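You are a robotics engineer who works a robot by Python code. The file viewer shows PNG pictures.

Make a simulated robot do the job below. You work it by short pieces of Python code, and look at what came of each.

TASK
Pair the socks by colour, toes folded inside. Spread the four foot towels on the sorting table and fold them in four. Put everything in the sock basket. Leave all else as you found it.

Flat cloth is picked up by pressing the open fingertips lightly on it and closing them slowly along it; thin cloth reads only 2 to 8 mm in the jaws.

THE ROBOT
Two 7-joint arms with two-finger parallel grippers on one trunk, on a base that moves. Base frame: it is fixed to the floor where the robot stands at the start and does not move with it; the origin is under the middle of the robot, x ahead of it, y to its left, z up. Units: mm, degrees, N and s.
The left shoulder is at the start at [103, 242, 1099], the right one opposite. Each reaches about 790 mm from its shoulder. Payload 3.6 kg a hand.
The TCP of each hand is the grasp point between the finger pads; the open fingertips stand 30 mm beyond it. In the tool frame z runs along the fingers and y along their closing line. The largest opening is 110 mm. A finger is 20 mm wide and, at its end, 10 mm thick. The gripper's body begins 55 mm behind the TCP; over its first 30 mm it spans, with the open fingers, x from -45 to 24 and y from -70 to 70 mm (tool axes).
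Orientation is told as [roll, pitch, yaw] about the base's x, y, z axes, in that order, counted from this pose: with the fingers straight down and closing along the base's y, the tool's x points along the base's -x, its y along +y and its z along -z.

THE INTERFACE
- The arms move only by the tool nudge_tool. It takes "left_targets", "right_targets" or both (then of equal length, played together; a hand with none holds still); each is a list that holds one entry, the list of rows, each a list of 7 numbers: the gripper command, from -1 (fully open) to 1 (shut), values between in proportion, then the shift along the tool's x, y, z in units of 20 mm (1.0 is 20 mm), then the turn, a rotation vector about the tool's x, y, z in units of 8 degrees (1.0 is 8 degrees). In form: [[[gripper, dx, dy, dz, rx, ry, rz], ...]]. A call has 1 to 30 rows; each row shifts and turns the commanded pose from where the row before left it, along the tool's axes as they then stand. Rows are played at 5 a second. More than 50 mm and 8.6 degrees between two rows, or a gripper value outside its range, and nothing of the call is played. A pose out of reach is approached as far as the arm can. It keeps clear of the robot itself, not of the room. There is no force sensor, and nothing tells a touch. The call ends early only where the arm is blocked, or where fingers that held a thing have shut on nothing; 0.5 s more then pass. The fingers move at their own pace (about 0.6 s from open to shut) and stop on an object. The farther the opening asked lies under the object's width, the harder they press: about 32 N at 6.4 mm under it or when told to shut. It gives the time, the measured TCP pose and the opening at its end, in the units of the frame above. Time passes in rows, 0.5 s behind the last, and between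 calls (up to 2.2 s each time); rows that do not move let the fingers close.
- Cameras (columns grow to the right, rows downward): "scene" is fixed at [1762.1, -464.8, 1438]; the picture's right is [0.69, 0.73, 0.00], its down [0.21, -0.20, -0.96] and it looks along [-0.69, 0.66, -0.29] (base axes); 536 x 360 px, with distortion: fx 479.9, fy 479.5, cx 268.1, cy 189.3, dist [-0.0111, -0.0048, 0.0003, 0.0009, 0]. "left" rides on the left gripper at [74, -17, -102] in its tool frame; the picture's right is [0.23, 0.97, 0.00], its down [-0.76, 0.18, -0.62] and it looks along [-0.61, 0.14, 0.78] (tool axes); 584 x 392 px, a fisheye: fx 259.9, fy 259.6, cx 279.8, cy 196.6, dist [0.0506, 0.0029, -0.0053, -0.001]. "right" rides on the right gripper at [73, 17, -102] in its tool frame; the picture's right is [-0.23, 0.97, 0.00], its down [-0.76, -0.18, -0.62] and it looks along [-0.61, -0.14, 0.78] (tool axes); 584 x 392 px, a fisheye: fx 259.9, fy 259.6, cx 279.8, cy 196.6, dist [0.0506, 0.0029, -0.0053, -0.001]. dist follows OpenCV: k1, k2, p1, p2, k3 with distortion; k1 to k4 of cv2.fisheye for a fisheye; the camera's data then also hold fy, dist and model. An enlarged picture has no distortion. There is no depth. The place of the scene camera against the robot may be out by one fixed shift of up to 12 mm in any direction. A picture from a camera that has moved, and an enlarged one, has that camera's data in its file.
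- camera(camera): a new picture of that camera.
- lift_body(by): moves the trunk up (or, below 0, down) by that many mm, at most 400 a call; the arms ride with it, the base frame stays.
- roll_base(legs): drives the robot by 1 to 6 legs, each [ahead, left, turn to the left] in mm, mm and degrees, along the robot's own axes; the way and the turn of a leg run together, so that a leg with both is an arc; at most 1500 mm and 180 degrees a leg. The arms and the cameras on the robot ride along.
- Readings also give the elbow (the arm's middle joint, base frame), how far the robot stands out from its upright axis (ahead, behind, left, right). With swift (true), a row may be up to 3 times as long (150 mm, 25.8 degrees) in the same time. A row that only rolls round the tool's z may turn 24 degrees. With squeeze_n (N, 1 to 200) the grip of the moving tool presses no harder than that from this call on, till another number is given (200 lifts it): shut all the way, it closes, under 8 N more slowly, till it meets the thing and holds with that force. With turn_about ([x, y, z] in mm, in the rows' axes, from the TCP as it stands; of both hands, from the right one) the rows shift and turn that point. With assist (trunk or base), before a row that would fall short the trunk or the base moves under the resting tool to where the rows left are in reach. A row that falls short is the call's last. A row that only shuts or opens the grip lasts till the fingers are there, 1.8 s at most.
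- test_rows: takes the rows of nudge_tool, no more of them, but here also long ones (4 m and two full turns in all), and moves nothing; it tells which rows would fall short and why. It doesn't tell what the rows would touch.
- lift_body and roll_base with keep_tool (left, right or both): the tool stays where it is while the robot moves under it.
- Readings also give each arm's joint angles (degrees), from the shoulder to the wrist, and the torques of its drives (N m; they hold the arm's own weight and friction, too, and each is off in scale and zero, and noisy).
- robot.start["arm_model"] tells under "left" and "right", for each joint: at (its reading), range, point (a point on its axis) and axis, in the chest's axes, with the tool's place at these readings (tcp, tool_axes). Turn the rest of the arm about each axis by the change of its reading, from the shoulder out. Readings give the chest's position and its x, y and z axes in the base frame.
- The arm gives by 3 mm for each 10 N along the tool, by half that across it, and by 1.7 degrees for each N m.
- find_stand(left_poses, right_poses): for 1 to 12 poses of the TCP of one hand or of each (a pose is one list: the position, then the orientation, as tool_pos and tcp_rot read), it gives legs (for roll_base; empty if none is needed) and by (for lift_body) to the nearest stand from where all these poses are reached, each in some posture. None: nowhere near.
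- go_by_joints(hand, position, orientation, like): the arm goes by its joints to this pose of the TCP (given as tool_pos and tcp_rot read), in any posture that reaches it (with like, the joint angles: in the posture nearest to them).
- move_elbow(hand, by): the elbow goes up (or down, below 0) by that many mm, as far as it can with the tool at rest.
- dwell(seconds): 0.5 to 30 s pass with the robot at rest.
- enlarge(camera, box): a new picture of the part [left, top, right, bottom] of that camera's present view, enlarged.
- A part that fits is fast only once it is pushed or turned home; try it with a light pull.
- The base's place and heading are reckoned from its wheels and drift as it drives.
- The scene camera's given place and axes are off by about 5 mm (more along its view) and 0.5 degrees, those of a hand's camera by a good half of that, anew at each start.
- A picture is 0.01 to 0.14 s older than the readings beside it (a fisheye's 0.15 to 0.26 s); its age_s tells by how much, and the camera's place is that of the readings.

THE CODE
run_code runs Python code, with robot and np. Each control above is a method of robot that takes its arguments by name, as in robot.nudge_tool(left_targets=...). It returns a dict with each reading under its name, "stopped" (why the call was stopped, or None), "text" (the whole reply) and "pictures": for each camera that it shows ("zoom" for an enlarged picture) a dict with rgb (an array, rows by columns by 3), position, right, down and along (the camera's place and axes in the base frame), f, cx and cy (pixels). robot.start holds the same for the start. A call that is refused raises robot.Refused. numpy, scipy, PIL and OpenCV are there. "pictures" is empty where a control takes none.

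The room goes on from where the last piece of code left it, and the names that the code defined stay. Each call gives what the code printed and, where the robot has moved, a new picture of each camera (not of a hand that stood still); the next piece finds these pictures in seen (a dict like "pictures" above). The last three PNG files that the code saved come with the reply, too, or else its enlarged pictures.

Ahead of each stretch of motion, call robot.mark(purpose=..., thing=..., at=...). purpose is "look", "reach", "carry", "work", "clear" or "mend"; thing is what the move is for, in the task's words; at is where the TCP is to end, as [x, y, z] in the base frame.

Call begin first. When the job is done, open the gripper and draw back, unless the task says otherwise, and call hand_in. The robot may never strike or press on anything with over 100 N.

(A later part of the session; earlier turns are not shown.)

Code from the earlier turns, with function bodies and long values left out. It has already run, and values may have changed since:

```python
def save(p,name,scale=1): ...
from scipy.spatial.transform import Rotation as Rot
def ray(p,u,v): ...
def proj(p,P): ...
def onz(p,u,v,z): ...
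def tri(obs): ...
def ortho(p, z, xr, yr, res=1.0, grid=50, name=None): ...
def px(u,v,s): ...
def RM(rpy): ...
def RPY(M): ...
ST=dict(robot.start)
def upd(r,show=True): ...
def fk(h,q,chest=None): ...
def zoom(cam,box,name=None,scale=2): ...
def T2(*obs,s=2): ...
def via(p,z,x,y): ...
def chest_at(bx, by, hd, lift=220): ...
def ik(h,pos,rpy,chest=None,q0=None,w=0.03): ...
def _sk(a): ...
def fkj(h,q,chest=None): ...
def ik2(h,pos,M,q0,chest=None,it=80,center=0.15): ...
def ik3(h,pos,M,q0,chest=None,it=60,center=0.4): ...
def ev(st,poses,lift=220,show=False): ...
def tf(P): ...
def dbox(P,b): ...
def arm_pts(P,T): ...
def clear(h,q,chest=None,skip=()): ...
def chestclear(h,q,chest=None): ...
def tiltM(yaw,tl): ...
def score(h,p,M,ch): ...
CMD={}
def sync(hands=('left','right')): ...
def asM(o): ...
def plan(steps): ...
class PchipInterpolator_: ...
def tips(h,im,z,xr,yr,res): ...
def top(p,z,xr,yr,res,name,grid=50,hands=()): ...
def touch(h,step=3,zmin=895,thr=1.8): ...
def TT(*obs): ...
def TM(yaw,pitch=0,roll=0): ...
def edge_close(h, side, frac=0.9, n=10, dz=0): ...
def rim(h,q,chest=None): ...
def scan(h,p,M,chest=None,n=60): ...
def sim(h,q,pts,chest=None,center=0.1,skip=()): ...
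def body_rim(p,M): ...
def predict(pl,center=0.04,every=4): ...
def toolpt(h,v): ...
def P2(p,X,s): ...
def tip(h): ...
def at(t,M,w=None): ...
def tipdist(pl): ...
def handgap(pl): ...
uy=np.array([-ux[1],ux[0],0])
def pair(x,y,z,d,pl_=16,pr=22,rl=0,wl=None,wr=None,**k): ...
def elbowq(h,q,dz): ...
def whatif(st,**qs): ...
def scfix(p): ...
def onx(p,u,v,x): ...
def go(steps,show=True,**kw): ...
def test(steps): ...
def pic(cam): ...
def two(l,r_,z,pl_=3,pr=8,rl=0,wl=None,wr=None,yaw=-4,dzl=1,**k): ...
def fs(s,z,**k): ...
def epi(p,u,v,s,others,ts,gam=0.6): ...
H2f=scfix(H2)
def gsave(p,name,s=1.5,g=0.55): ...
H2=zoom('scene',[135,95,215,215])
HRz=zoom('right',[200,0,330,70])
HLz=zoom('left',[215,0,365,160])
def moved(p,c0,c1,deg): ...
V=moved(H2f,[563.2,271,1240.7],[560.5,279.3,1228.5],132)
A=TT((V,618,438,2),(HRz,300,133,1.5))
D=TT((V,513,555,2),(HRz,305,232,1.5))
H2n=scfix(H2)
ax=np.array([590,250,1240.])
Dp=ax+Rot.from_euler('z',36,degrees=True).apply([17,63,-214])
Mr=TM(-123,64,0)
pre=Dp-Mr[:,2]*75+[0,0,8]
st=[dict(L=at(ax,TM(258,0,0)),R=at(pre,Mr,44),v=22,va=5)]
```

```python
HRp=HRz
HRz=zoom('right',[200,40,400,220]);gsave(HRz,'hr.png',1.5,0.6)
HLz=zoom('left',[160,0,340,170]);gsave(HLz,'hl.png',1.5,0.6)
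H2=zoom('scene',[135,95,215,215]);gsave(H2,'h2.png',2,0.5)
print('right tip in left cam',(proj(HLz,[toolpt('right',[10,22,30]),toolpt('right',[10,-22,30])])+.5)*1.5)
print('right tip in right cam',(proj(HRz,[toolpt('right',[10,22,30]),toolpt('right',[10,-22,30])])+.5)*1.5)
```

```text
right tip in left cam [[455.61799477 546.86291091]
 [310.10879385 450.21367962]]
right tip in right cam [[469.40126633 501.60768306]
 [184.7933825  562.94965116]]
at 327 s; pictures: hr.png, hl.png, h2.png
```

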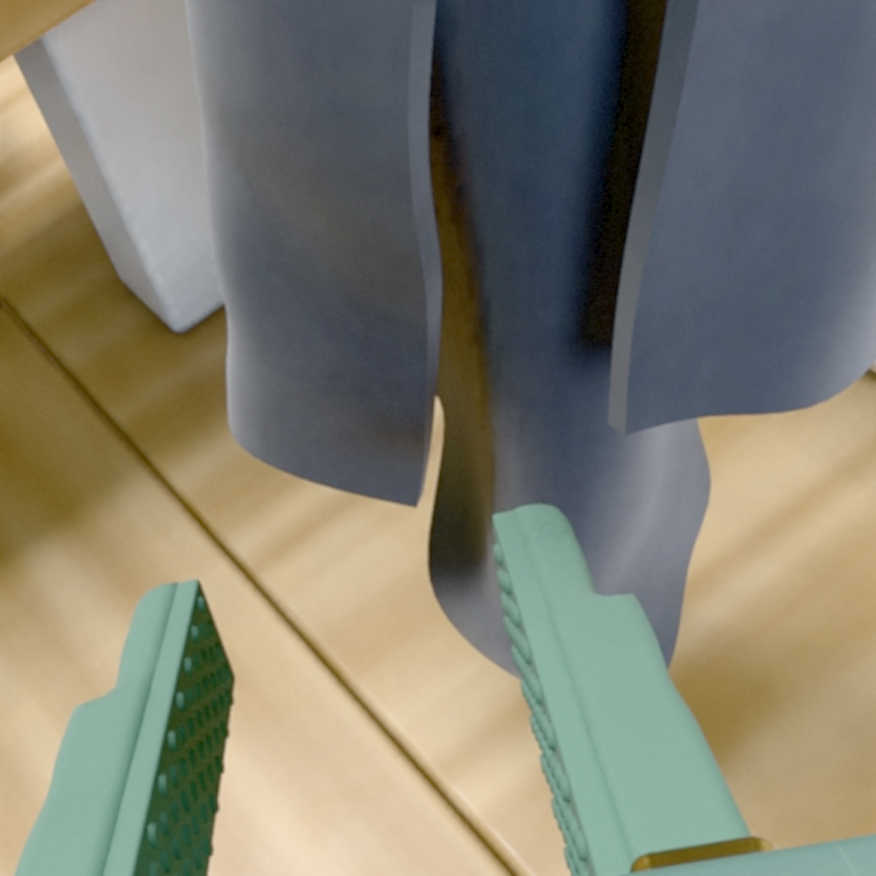

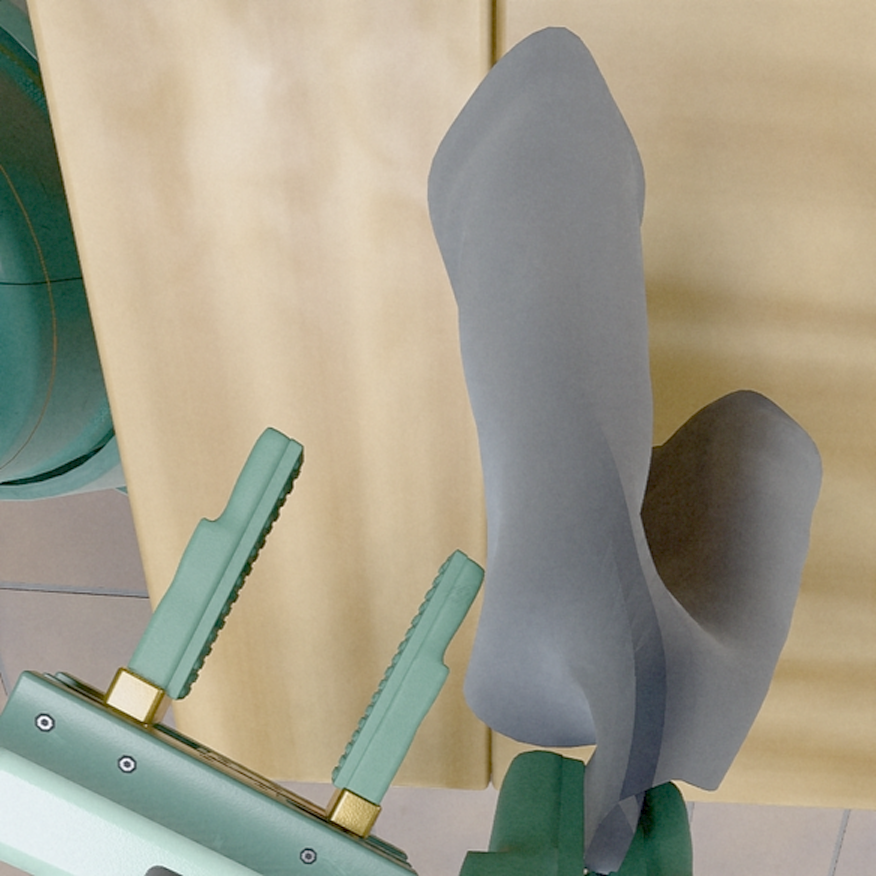

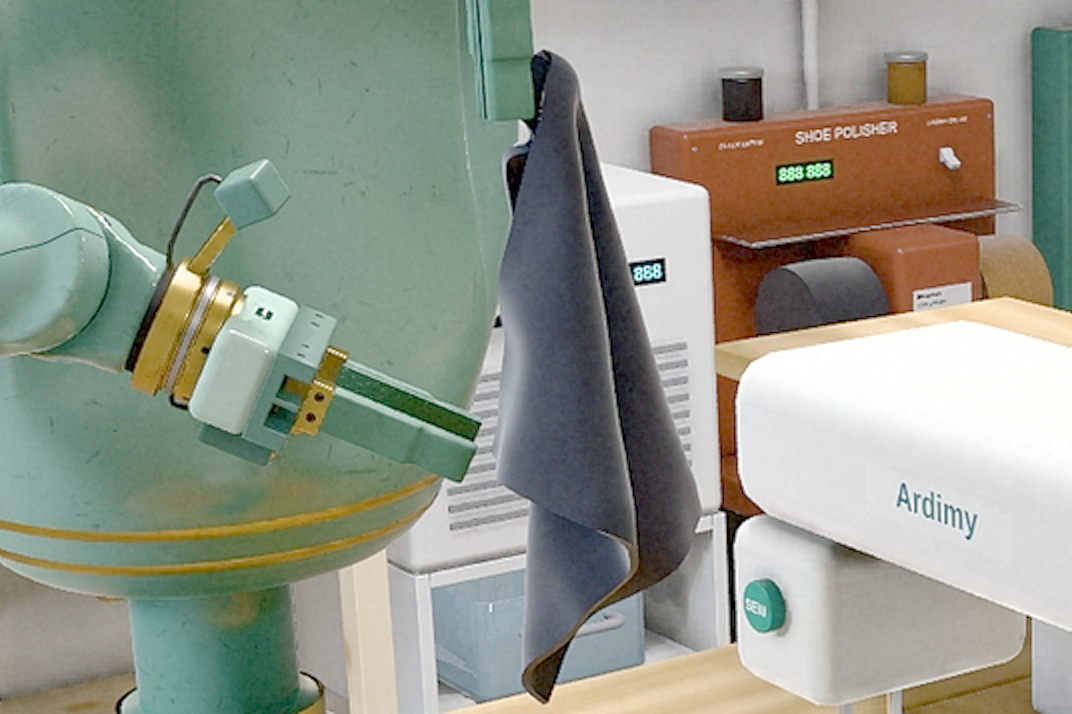

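```python
V2=moved(HRp,[560.5,279.3,1228.5],[588.5,250.8,1240.7],35.8)
V1=moved(H2f,[563.2,271,1240.7],[588.5,250.8,1240.7],167.8)
k=HRp['f']/HRz['f'];print(k)
for o in [(0,0),(17,13)]:
    print(o,'D',TT((V2,305-o[0]*k,232-o[1]*k,1.5),(HRz,417-o[0],506-o[1],1.5)),TT((V1,513,555,2),(HRz,417-o[0],506-o[1],1.5)),
      'A',TT((V2,300-o[0]*k,133-o[1]*k,1.5),(HRz,625-o[0],433-o[1],1.5)),TT((V1,618,438,2),(HRz,625-o[0],433-o[1],1.5)))
print('hem bend',TT((HLz,428,185,1.5),(HRz,232-17,435-13,1.5)))
print(tip('right'),HRz['position'])
for z in (1040,1030,1020,1010): print(z,onz(HRz,*px(400,493,1.5),z).round(),onz(HRz,*px(215,422,1.5),z).round(),onz(HRz,*px(420,570,1.5),z).round())
```

```text
1.475264467952707
(0, 0) D (array([ 563.1,  282.5, 1033.5]), [0.3, 0.3]) (array([ 578.8,  301.5, 1020.5]), [11.9, 11.9]) A (array([ 577.4,  241.9, 1071.5]), [0.3, 0.3]) (array([ 576.7,  241.2, 1073.6]), [0.3, 0.3])
(17, 13) D (array([ 560.3,  283.5, 1037.8]), [0.7, 0.7]) (array([ 576.7,  304.8, 1022.4]), [10.6, 10.6]) A (array([ 574.8,  243.1, 1074.6]), [1.1, 1.1]) (array([ 575.2,  243.5, 1074.8]), [0.5, 0.5])
hem bend (array([ 545.5,  327.1, 1040.7]), [0.5, 0.5])
[ 530.00894386  254.42601144 1066.87783601] [ 498.3  172.6 1192. ]
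1040 [ 560.  283. 1040.] [ 545.  328. 1040.] [ 551.  266. 1040.]
1030 [ 564.  290. 1030.] [ 548.  338. 1030.] [ 554.  272. 1030.]
1020 [ 568.  297. 1020.] [ 551.  349. 1020.] [ 558.  278. 1020.]
1010 [ 572.  304. 1010.] [ 555.  359. 1010.] [ 561.  284. 1010.]
at 327 s; pictures: none, as the robot has not moved
```

```python
D=np.array([561,284,1037.]);Mr=TM(-118,62,0);a=np.array([np.cos(np.radians(62)),np.sin(np.radians(62)),0]);l=np.array([-a[1],a[0],0])
tg=D+a*24+l*15+[0,0,10];print(tg)
st=[dict(R=at(tg-Mr[:,2]*35,Mr,48),v=12),dict(R=at(tg,Mr,48),v=12)]
if test(st):
    go(st)
    HRz=zoom('right',[200,60,400,240]);gsave(HRz,'hr.png',1.5,0.6)
    HLz=zoom('left',[160,0,340,170]);gsave(HLz,'hl.png',1.5,0.6)
```

```text
[ 559.02310361  312.23281567 1047.        ]
right rows 6 clear (179, 'table', 6) chest 81 margin 0 err 0.0 end q [  44   34  -70  121 -157   46    5] elb [ 362. -127. 1118.]
every row is in reach
t 329.0 right [547.1, 290.4, 1061.4] [0.4, 62.1, -117.6] w 47.4 off [0.5 1.6 0.3] q [45, 34, -71, 122, -157, 46, 6] elb [ 364. -126. 1120.] clear [180, 'table']
at 330 s; pictures: scene, right, hr.png, hl.png
```

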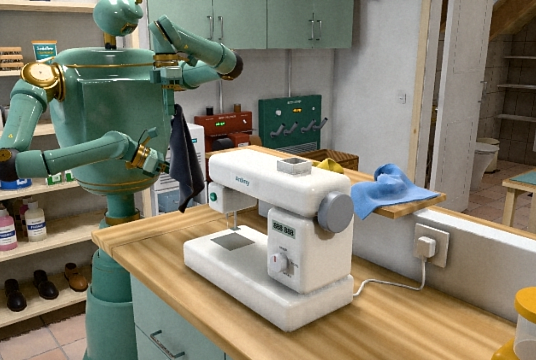

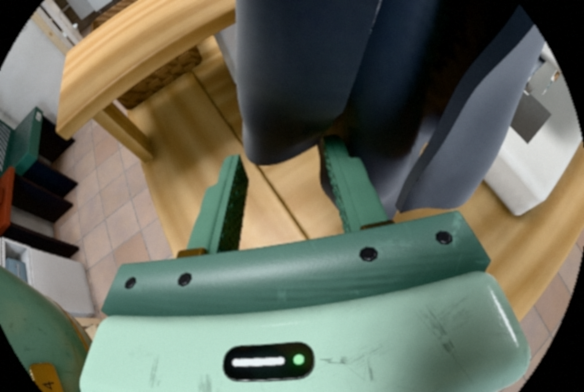

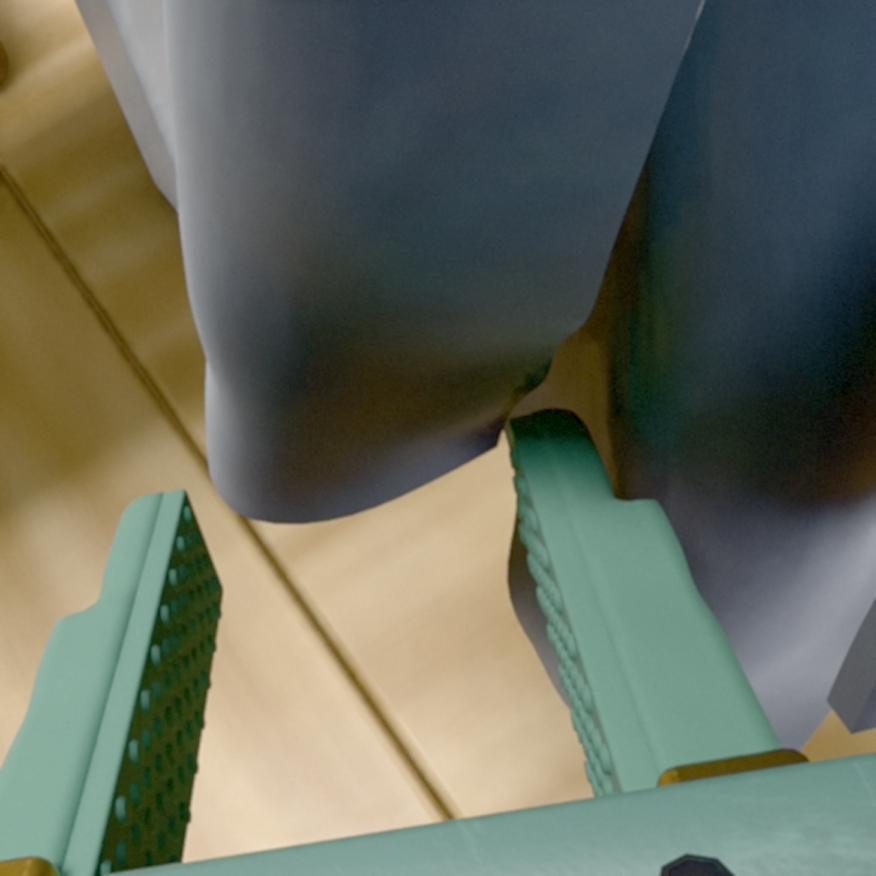

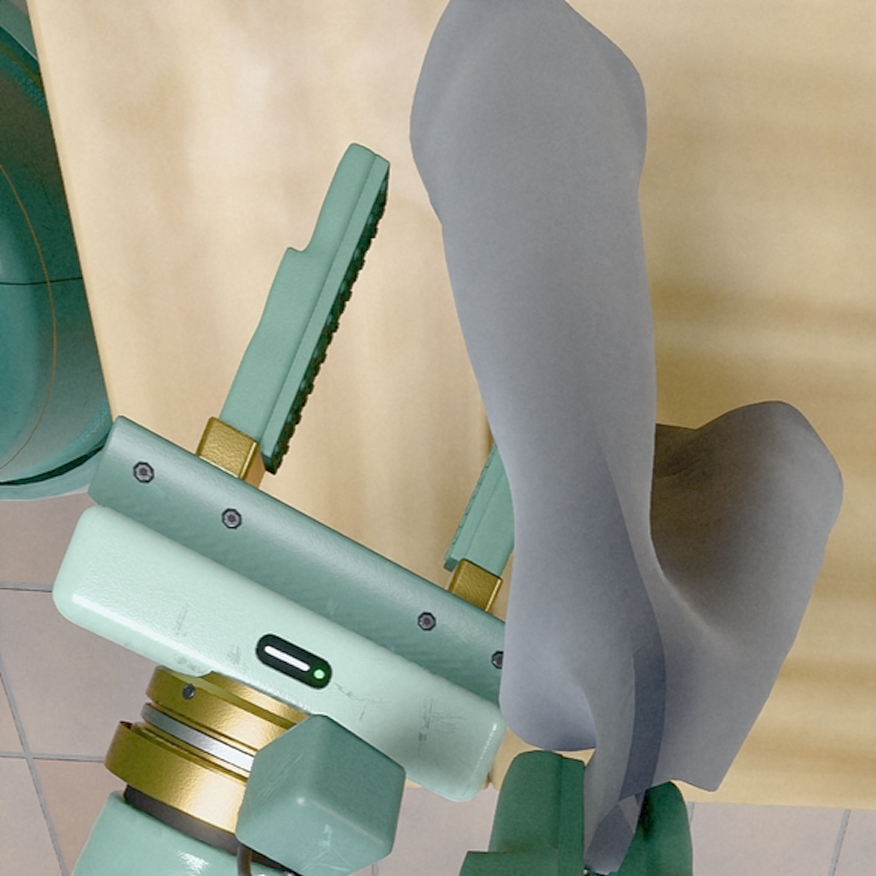

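```python
robot.mark(purpose='mend',thing='second corner of the grey foot towel',at=(CMD['right']['p']-Mr[:,2]*34-l*8).round().tolist())
st=[dict(R=at(tg-Mr[:,2]*34-l*8,Mr,48),v=14)]
go(st)
HRq=HRz
HRz=zoom('right',[200,60,400,240]);gsave(HRz,'hr.png',1.5,0.6)
HLz=zoom('left',[160,0,340,170]);gsave(HLz,'hl.png',1.5,0.6)
```

```text
t 330.7 right [540.7, 260.1, 1078.4] [0.4, 62.1, -117.6] w 47.4 off [1.1 1.5 1.4] q [45, 41, -69, 126, -153, 45, 5] elb [ 353. -155. 1137.] clear [197, 'table']
at 331 s; pictures: scene, right, hr.png, hl.png
```

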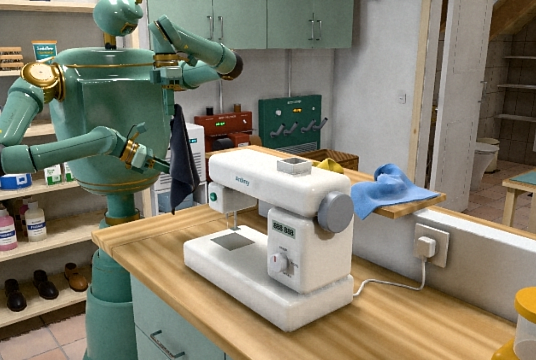

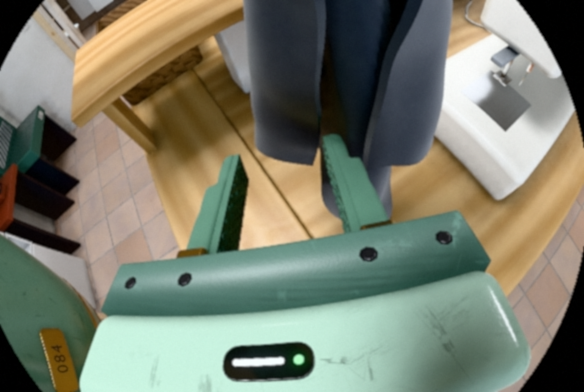

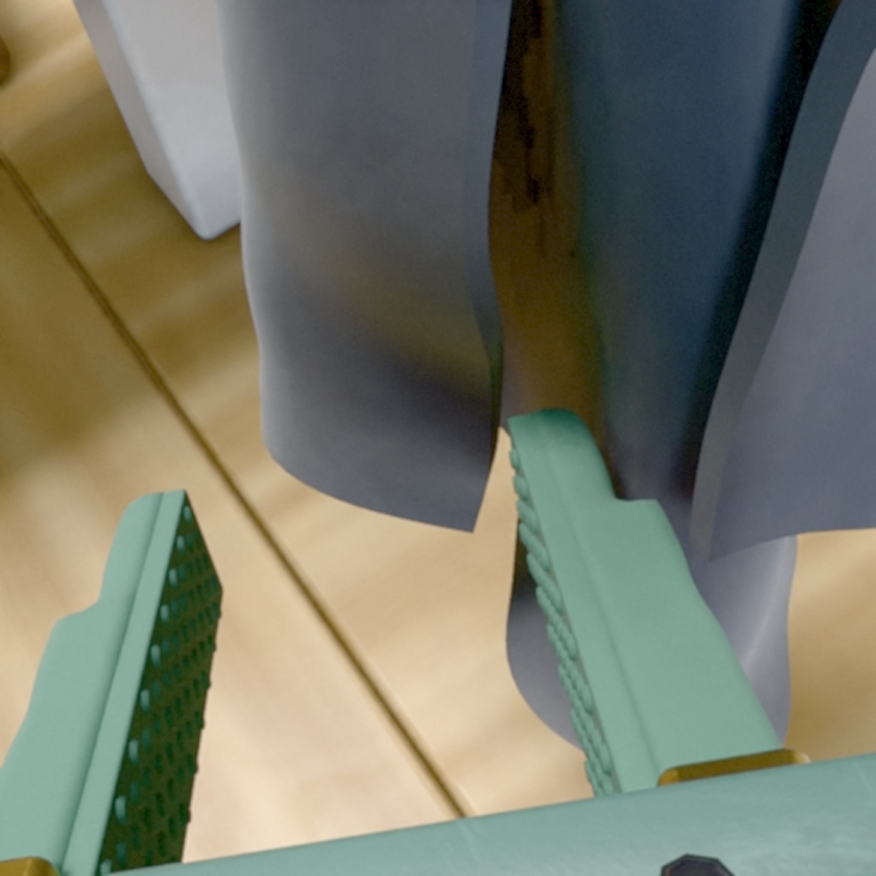

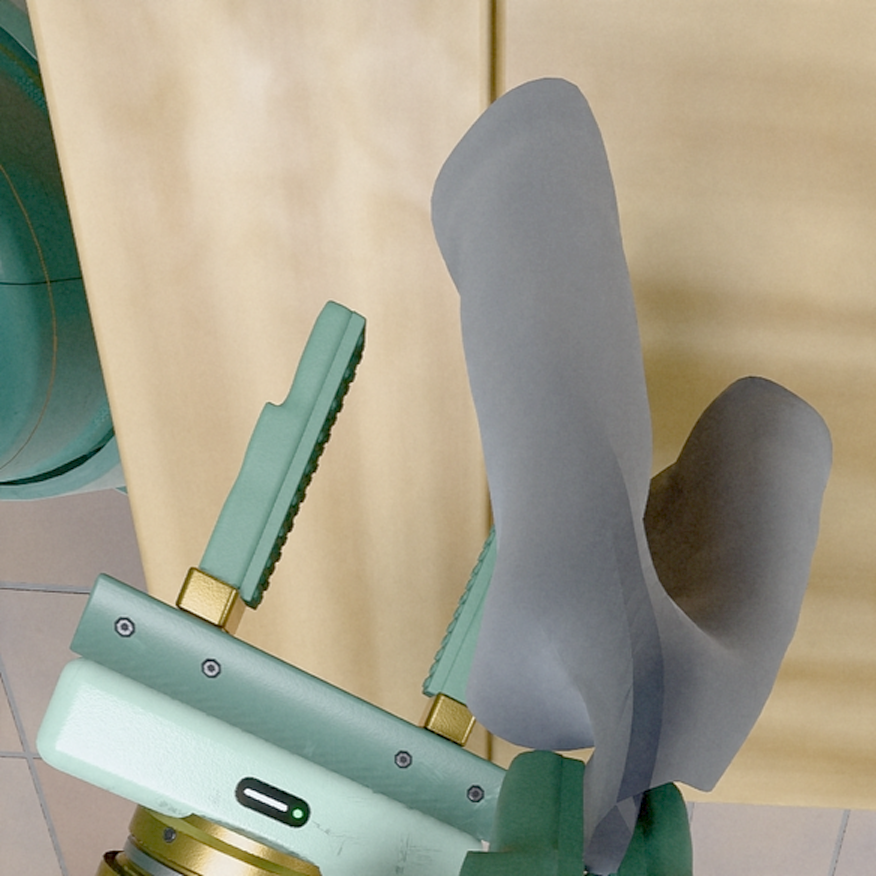

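```python
tg2=tg-l*15+[0,0,-5]
robot.mark(purpose='reach',thing='second corner of the grey foot towel',at=(tg2-Mr[:,2]*30).round().tolist())
go([dict(R=at(tg2-Mr[:,2]*30,Mr,46),n=2),dict(R=at(tg2,Mr,46),v=10)])
HRz=zoom('right',[200,60,400,240]);gsave(HRz,'hr.png',1.5,0.6)
HLz=zoom('left',[160,0,340,170]);gsave(HLz,'hl.png',1.5,0.6)
```

```text
t 333.2 right [560.4, 283.0, 1056.5] [0.1, 62.1, -117.8] w 44.4 off [0.6 1.2 0.4] q [46, 35, -71, 119, -153, 42, 5] elb [ 368. -131. 1127.] clear [175, 'table']
at 334 s; pictures: scene, right, hr.png, hl.png
```

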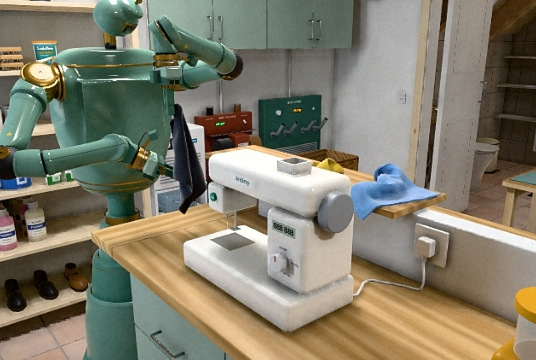

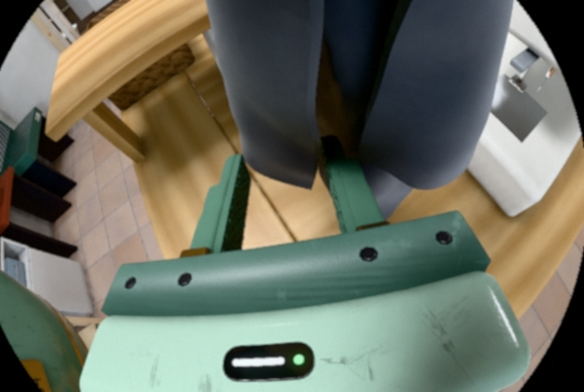

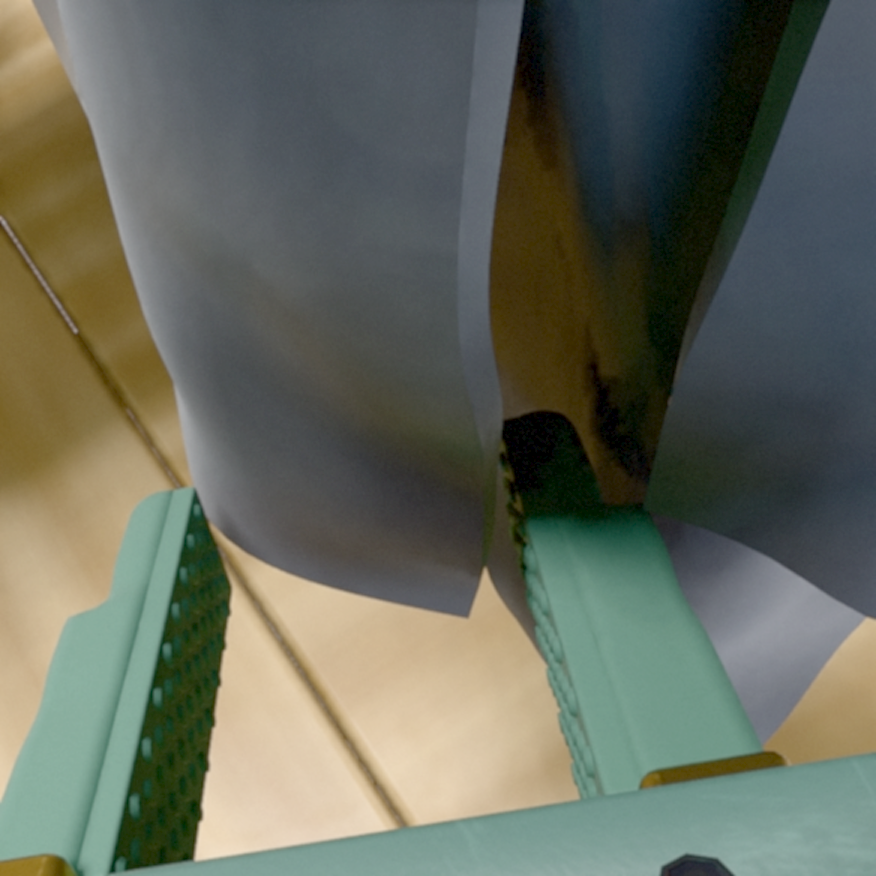

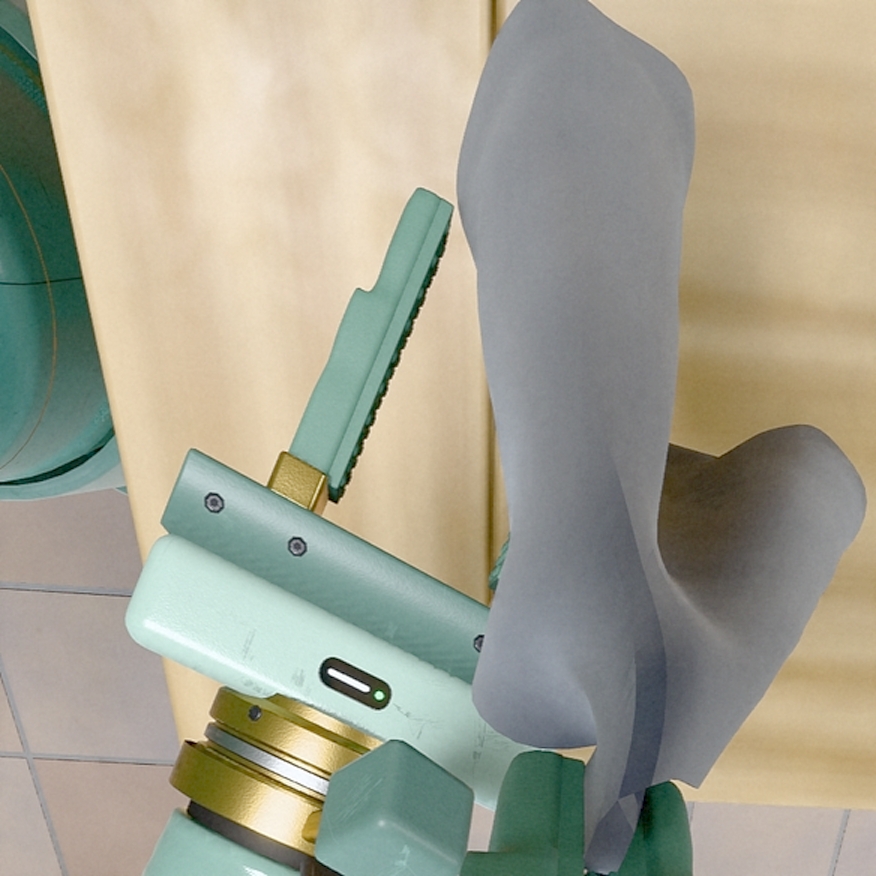

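```python
def intool(h,P): return (RM(ST[h+'_tcp_rot']).T@(np.array(P)-ST[h+'_tool_pos'])).round(1)
HRz=zoom('right',[200,60,400,240]);gsave(HRz,'hr.png',1.5,0.5)
for z in (1045,1040,1035):
    P=onz(HRz,*px(468-17,617-15,1.5),z);Q=onz(HRz,*px(220-17,530-15,1.5),z+4);print(z,P.round(),intool('right',P),Q.round(),intool('right',Q))
```

```text
1045 [ 574.  281. 1045.] [-8.1 13.5  9.3] [ 554.  314. 1049.] [  4.6 -20.1  24.8]
1040 [ 575.  283. 1040.] [-11.4  13.4  13.8] [ 554.  317. 1044.] [  1.8 -21.6  30. ]
1035 [ 576.  285. 1035.] [-14.6  13.2  18.3] [ 554.  321. 1039.] [ -1.1 -23.2  35.3]
at 334 s; pictures: hr.png
```

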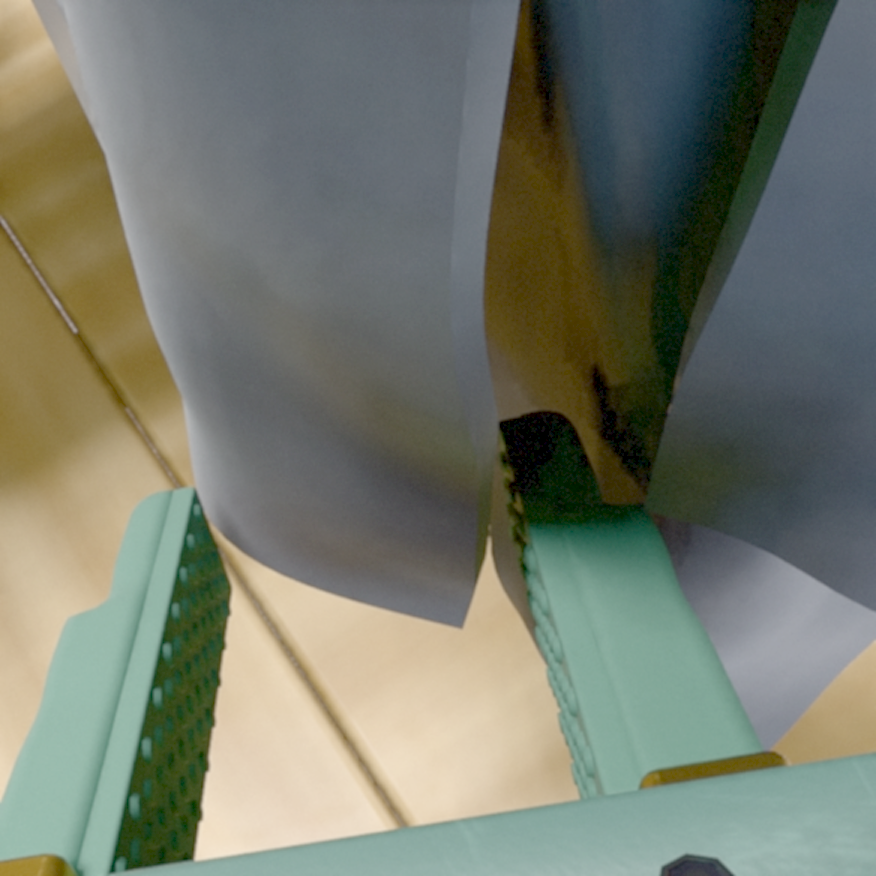

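```python
go([dict(R=(CMD['right']['p']+l*10+a*8,None,0),n=6),dict(R=(None,None,0),n=1)])
HRz=zoom('right',[200,60,400,240]);gsave(HRz,'hr.png',1.5,0.5)
```

```text
t 335.8 right [556.0, 295.2, 1057.2] [-0.2, 62.0, -118.1] w 3.2 off [1.2 1.6 1.1] q [46, 33, -71, 119, -156, 44, 6] elb [ 370. -121. 1121.] clear [176, 'table']
at 336 s; pictures: scene, right, hr.png
```

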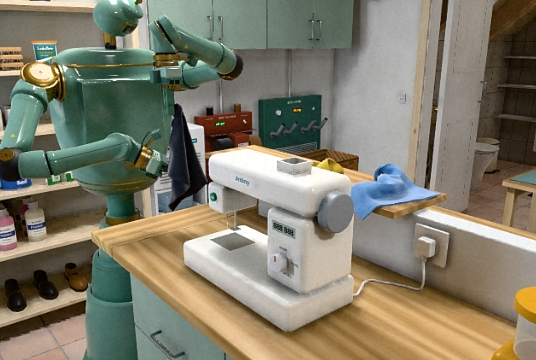

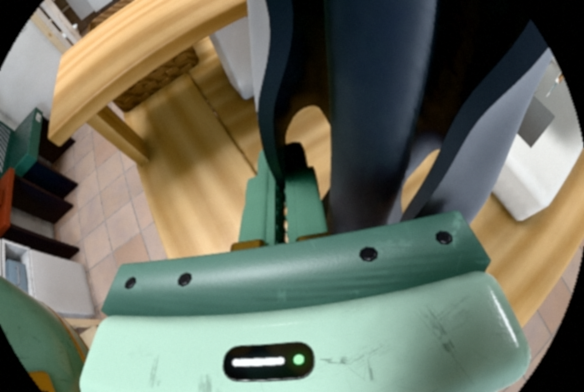

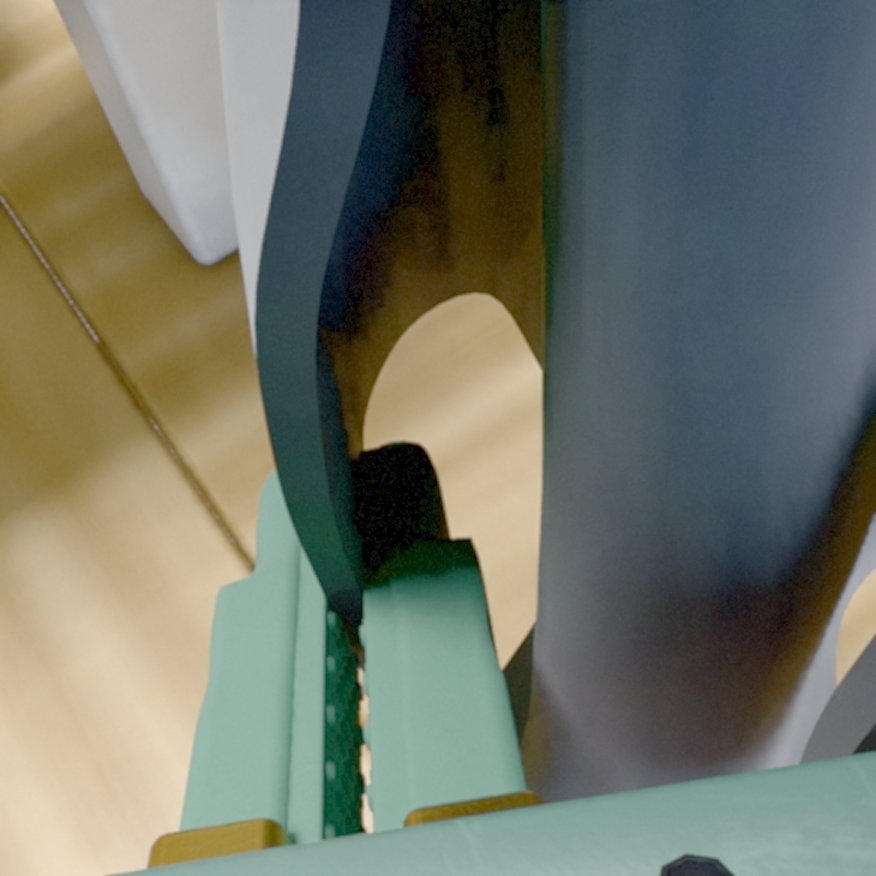

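```python
st=[dict(L=at([600,285,1232],TM(268,0,0)),R=at([565,245,1052],TM(-112,56,0)),v=24),
    dict(L=at([606,312,1200],TM(285,-3,0)),R=at([582,180,1085],TM(-102,42,0)),v=24),
    dict(L=at([608,322,1160],TM(300,-5,0)),R=at([596,146,1135],TM(-93,28,0)),v=20)]
pl=plan(st)
def exd(pl):
    return [round(float(np.linalg.norm((a+Ma@[0,0,30])-(b+Mb@[10,0,-3])))) for a,Ma,b,Mb in zip(pl['left']['P'],pl['left']['M'],pl['right']['P'],pl['right']['M'])]
print(exd(pl),handgap(pl))
if test(st):
    robot.mark(purpose='work',thing='grey foot towel',at=[602,234,1175])
    go(st)
    H2=zoom('scene',[110,100,230,240]);gsave(H2,'h2.png',2,0.6)
    HRz=zoom('right',[150,0,430,220]);gsave(HRz,'hr.png',1.5,0.6)
    HLz=zoom('left',[160,40,440,240]);gsave(HLz,'hl.png',1.5,0.6)
```

```text
[183, 176, 171, 169, 170, 170, 170, 170, 171, 171, 173, 178, 183] 101.0
left rows 12 clear (154, 'shelf', 12) chest 134 margin 17 err 0.0 end q [  84   23  -67  100 -147  134  148] elb [ 514.  598. 1281.]
right rows 12 clear (170, 'head', 12) chest 115 margin 8 err 0.0 end q [  91   46  -85  107 -100   83  -56] elb [ 409. -182. 1311.]
every row is in reach
t 341.1 left [606.3, 324.9, 1190.9] [0.4, -5.2, -60.1] w 2.8 off [-0.4  0.6  1. ] q [85, 23, -68, 101, -145, 132, 150] elb [ 514.  600. 1287.] clear [159, 'head']
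t 341.1 right [596.0, 134.3, 1162.1] [-0.2, 27.9, -93.3] w 3.2 off [0.7 2.4 0.6] q [89, 46, -83, 107, -101, 84, -56] elb [ 411. -180. 1306.] clear [169, 'head']
at 342 s; pictures: scene, right, left, h2.png, hr.png, hl.png
```

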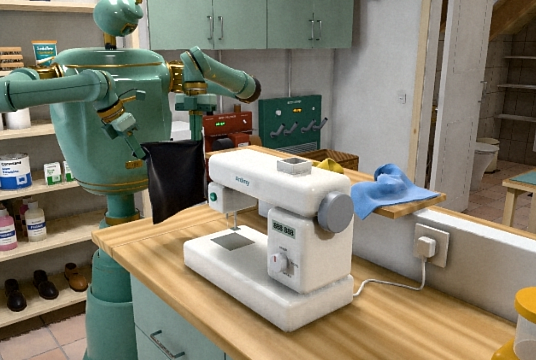

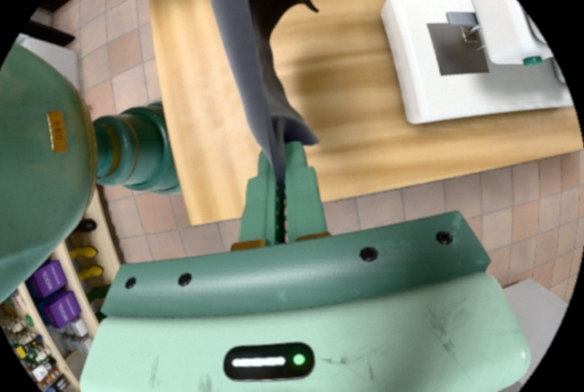

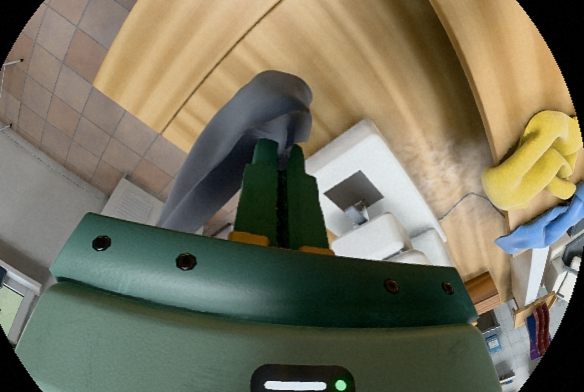

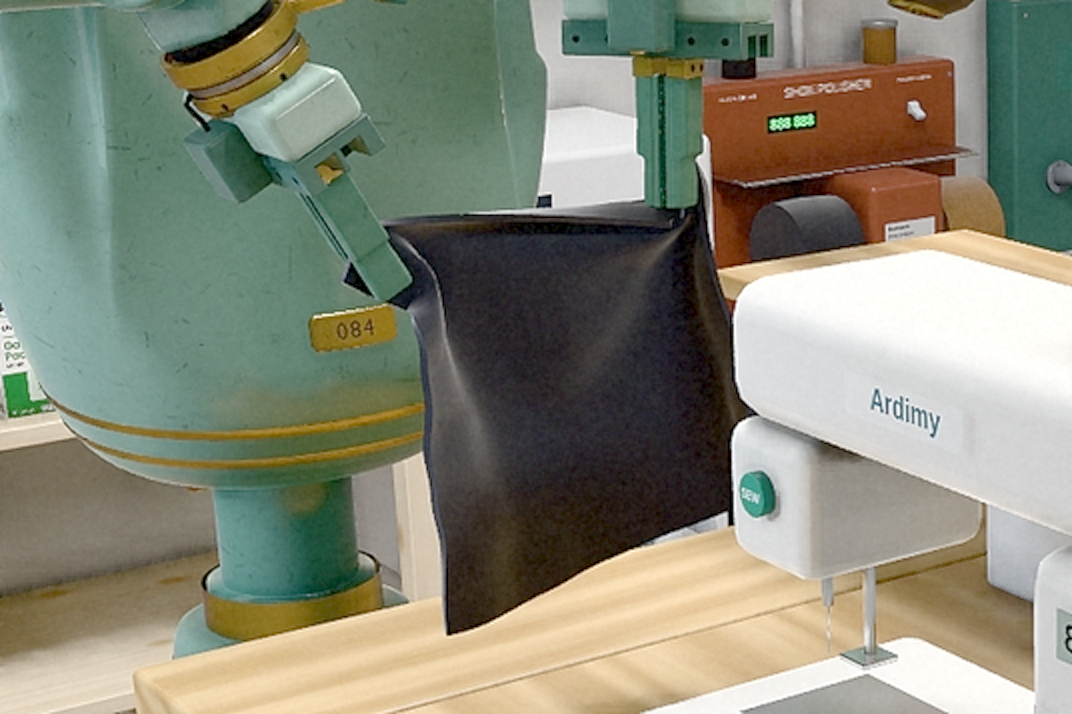

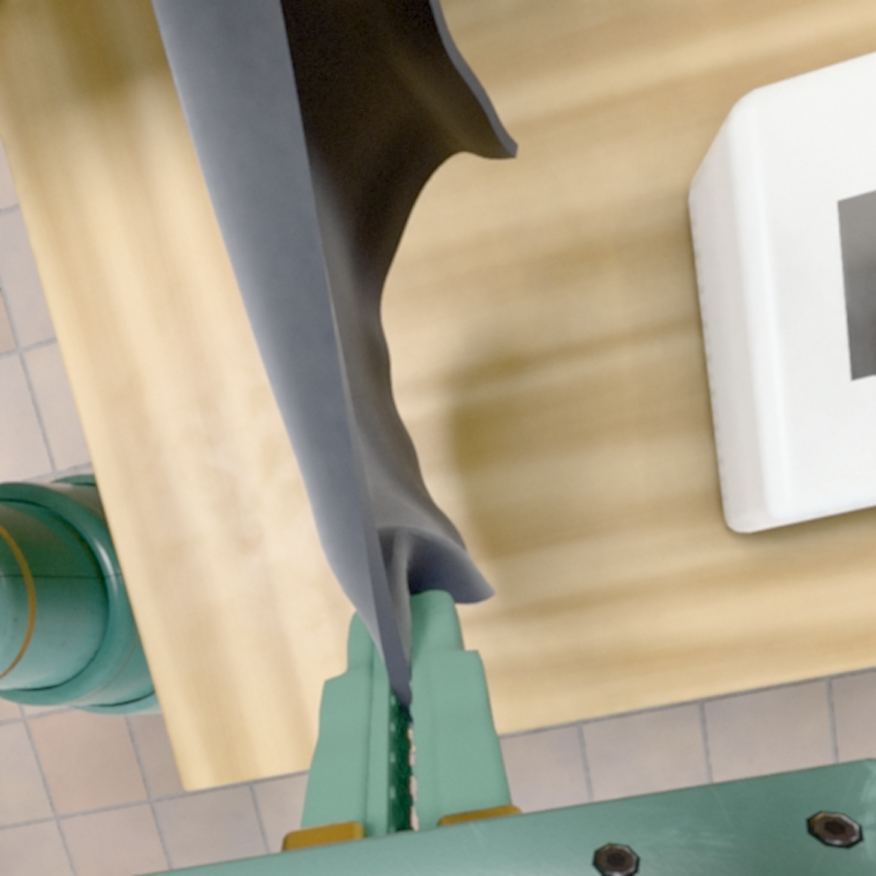

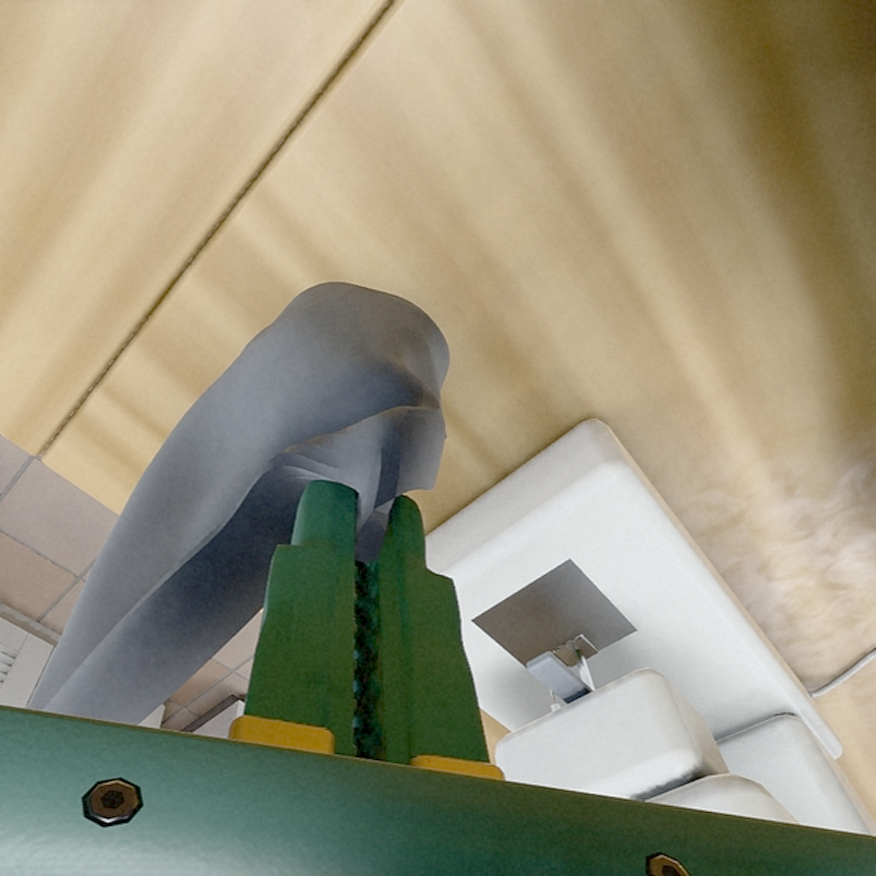

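```python
H2n=scfix(H2)
print('hem R',onx(H2n,*px(448,633,2),625) if 'onx' in globals() else None)
print('hem L', [onz(HRz,*px(515-13,155-10,1.5),z).round() for z in (930,950,970)])
print('hem R',[onz(HRz,*px(492-13,597-10,1.5),z).round() for z in (930,950,970)])
print(TT((H2n,448,633,2),(HRz,492-13,597-10,1.5)))
def lay(x,y,zr,zl,d,yawl,pl_,pr,rr=0,wl=None,wr=None,**k):
    c=np.array([x,y,0.])
    return dict(L=at(c+uy*d/2+[0,0,zl],TM(yawl,pl_,0),wl),R=at(c-uy*d/2+[0,0,zr],TM(-93.3,pr,rr),wr),**k)
print(uy)
st=[lay(695,226,1105,1128,176,298,-8,26,v=22),lay(685,226,1080,1103,176,298,-8,26,v=14),lay(640,228,1040,1060,176,296,-10,25,v=20),lay(565,231,968,982,178,294,-12,24,v=20),lay(490,235,900,908,181,290,-15,22,v=20),lay(455,237,886,890,183,288,-18,22,v=14)]
for dz in (0,80,140):
    q=elbowq('left',ST['left_joint angles'],dz) if dz else ST['left_joint angles'];print(dz,np.round(q))
    whatif(st,left=list(q))
```

```text
hem R [625.         154.03802491 946.56530844]
hem L [array([684., 363., 930.]), array([680., 351., 950.]), array([676., 339., 970.])]
hem R [array([623., 155., 930.]), array([622., 155., 950.]), array([622., 155., 970.])]
(array([622.5, 155.1, 945.5]), [0.3, 0.3])
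[0.05756403 0.99834182 0.        ]
0 [  85.   23.  -68.  101. -145.  132.  150.]
left rows 26 clear (-25, 'shelf', 24) chest 55 margin 0 err 0.0 end q [  46   38  -85  123 -164   85  171] elb [ 402.  679. 1125.]
right rows 26 clear (76, 'table', 26) chest 100 margin 23 err 0.0 end q [  59   50  -99  121 -139   61  -30] elb [ 355. -193. 1190.]
80 [ 102.   26.  -90.  101. -117.  106.  164.]
left rows 26 clear (-22, 'shelf', 26) chest 55 margin 0 err 0.0 end q [  46   38  -86  123 -164   84  172] elb [ 404.  679. 1127.]
right rows 26 clear (76, 'table', 26) chest 100 margin 23 err 0.0 end q [  59   50  -99  121 -139   61  -30] elb [ 355. -193. 1190.]
140 [ 116.   24. -107.  101.  -98.   88.  169.]
left rows 26 clear (-22, 'shelf', 26) chest 55 margin 0 err 0.0 end q [  47   38  -86  123 -164   84  172] elb [ 405.  679. 1128.]
right rows 26 clear (76, 'table', 26) chest 100 margin 23 err 0.0 end q [  59   50  -99  121 -139   61  -30] elb [ 355. -193. 1190.]
at 342 s; pictures: none, as the robot has not moved
```

```python
for yw,pl_ in [(262,-8),(250,-5),(275,-8)]:
    print(yw,pl_)
    M=TM(yw,pl_,0);p=at([460,328,890],M)[0]
    q=ik3('left',p,M,[100,26,-90,101,-117,106,120],center=0.02)[0]
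    for dz in (-60,0,40,80):
        q2=elbowq('left',q,dz) if dz else q
        print('  ',q2.round(),fkj('left',q2)[0][3].round(),clear('left',q2),round(chestclear('left',q2)))
```

```text
262 -8
   [  49.   31.  -84.  117. -160.  100.  138.] [ 425.  645. 1124.] (-21.43653899032597, 'shelf') 61
   [  66.   30. -103.  117. -148.   84.  154.] [ 469.  638. 1181.] (14.520767165777329, 'shelf') 61
   [  76.   27. -114.  117. -141.   73.  163.] [ 491.  624. 1220.] (31.670641558124473, 'shelf') 61
   [  84.   23. -124.  117. -135.   63.  172.] [ 509.  603. 1256.] (39.500295263607825, 'shelf') 61
250 -5
   [  54.   29.  -89.  115. -158.  101.  128.] [ 442.  633. 1136.] (-11.677112528160478, 'shelf') 63
   [  69.   27. -106.  115. -145.   84.  144.] [ 482.  623. 1194.] (23.34608508037745, 'shelf') 63
   [  79.   24. -117.  115. -138.   74.  152.] [ 501.  606. 1231.] (40.70411092322918, 'shelf') 63
   [  88.   19. -127.  115. -131.   62.  162.] [ 517.  581. 1271.] (45.57798239149824, 'shelf') 63
275 -8
   [  47.   31.  -83.  118. -164.  101.  150.] [ 418.  645. 1117.] (-26.141387781865888, 'shelf') 57
   [  62.   31.  -99.  118. -153.   87.  165.] [ 459.  642. 1168.] (8.659915327991747, 'shelf') 58
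   [  70.   29. -108.  118. -148.   80.  172.] [ 478.  633. 1196.] (21.185986690863317, 'shelf') 58
   [  70.   29. -108.  118. -148.   80.  172.] [ 478.  633. 1196.] (21.185986690863317, 'shelf') 58
at 342 s; pictures: none, as the robot has not moved
```

```python
st=[lay(660,226,1122,1146,173,275,-3,27,v=18),lay(695,220,1100,1123,171,253,0,26,v=16)]
if test(st):
    robot.mark(purpose='carry',thing='grey foot towel',at=[695,220,1140])
    go(st)
    upd(robot.move_elbow(hand='left',by=140))
    st2=[lay(684,221,1074,1097,171,253,0,26,v=14),lay(640,223,1032,1053,172,253,0,25,v=20),lay(565,226,960,975,174,252,0,24,v=20),lay(490,229,898,905,177,251,0,22,v=20),lay(455,231,886,890,179,250,0,22,v=14)]
    test(st2)
```

```text
left rows 7 clear (57, 'head', 7) chest 147 margin 20 err 0.0 end q [  92   11  -83   67 -133  118   92] elb [ 526.  535. 1316.]
right rows 7 clear (103, 'head', 7) chest 196 margin 37 err 0.0 end q [  88   34  -86   79 -100   86  -73] elb [ 449. -130. 1298.]
every row is in reach
t 346.5 left [699.1, 305.3, 1154.7] [0.4, 0.2, -106.7] w 2.8 off [-0.8 -0.1  1.7] q [92, 12, -82, 68, -134, 119, 93] elb [ 526.  537. 1315.] clear [61, 'head']
t 346.5 right [689.4, 123.5, 1127.8] [-0.2, 26.1, -93.4] w 3.2 off [0.1 2.  0.8] q [88, 34, -86, 79, -100, 86, -73] elb [ 450. -130. 1298.] clear [102, 'head']
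t 348.2 stopped: None
  left [698.3, 304.9, 1154.0] [0.3, 0.3, -106.8] w 2.8 elb [493.9, 483.0, 1451.1] q [122, 0, -140, 68, -60, 75, 98]
  right [689.3, 123.3, 1127.6] [-0.3, 26.0, -93.3] w 3.2 elb [449.9, -129.1, 1298.1] q [88, 34, -86, 79, -100, 86, -73]
left rows 22 clear (51, 'head', 3) chest 57 margin 0 err 0.0 end q [  96    6 -136  113 -123   55  172] elb [ 526.  516. 1313.]
right rows 22 clear (76, 'table', 22) chest 103 margin 23 err 0.0 end q [  59   51  -99  121 -139   61  -31] elb [ 352. -196. 1190.]
every row is in reach
at 348 s; pictures: scene, right, left
```

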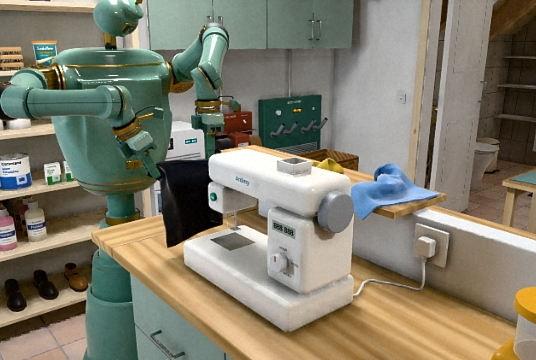

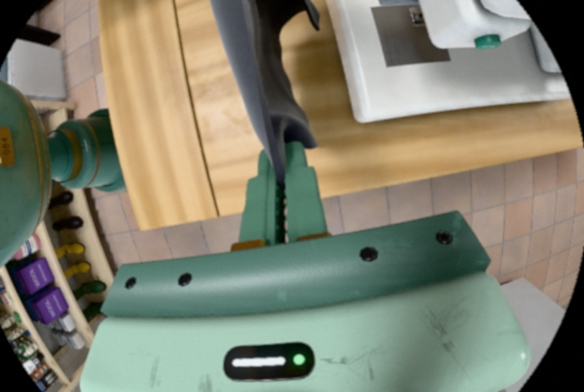

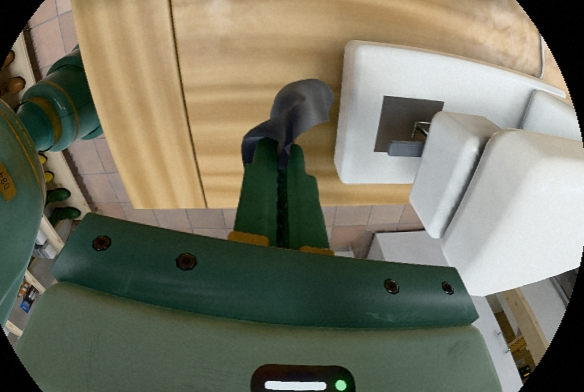

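```python
HRz=zoom('right',[200,0,400,100]);gsave(HRz,'hr.png',1.5,0.5)
HLz=zoom('left',[220,60,360,180]);gsave(HLz,'hl.png',1.5,0.6)
top(HRz,915,(620,820),(100,400),0.4,'t.png')
```

```text
at 349 s; pictures: hr.png, hl.png, t.png
```

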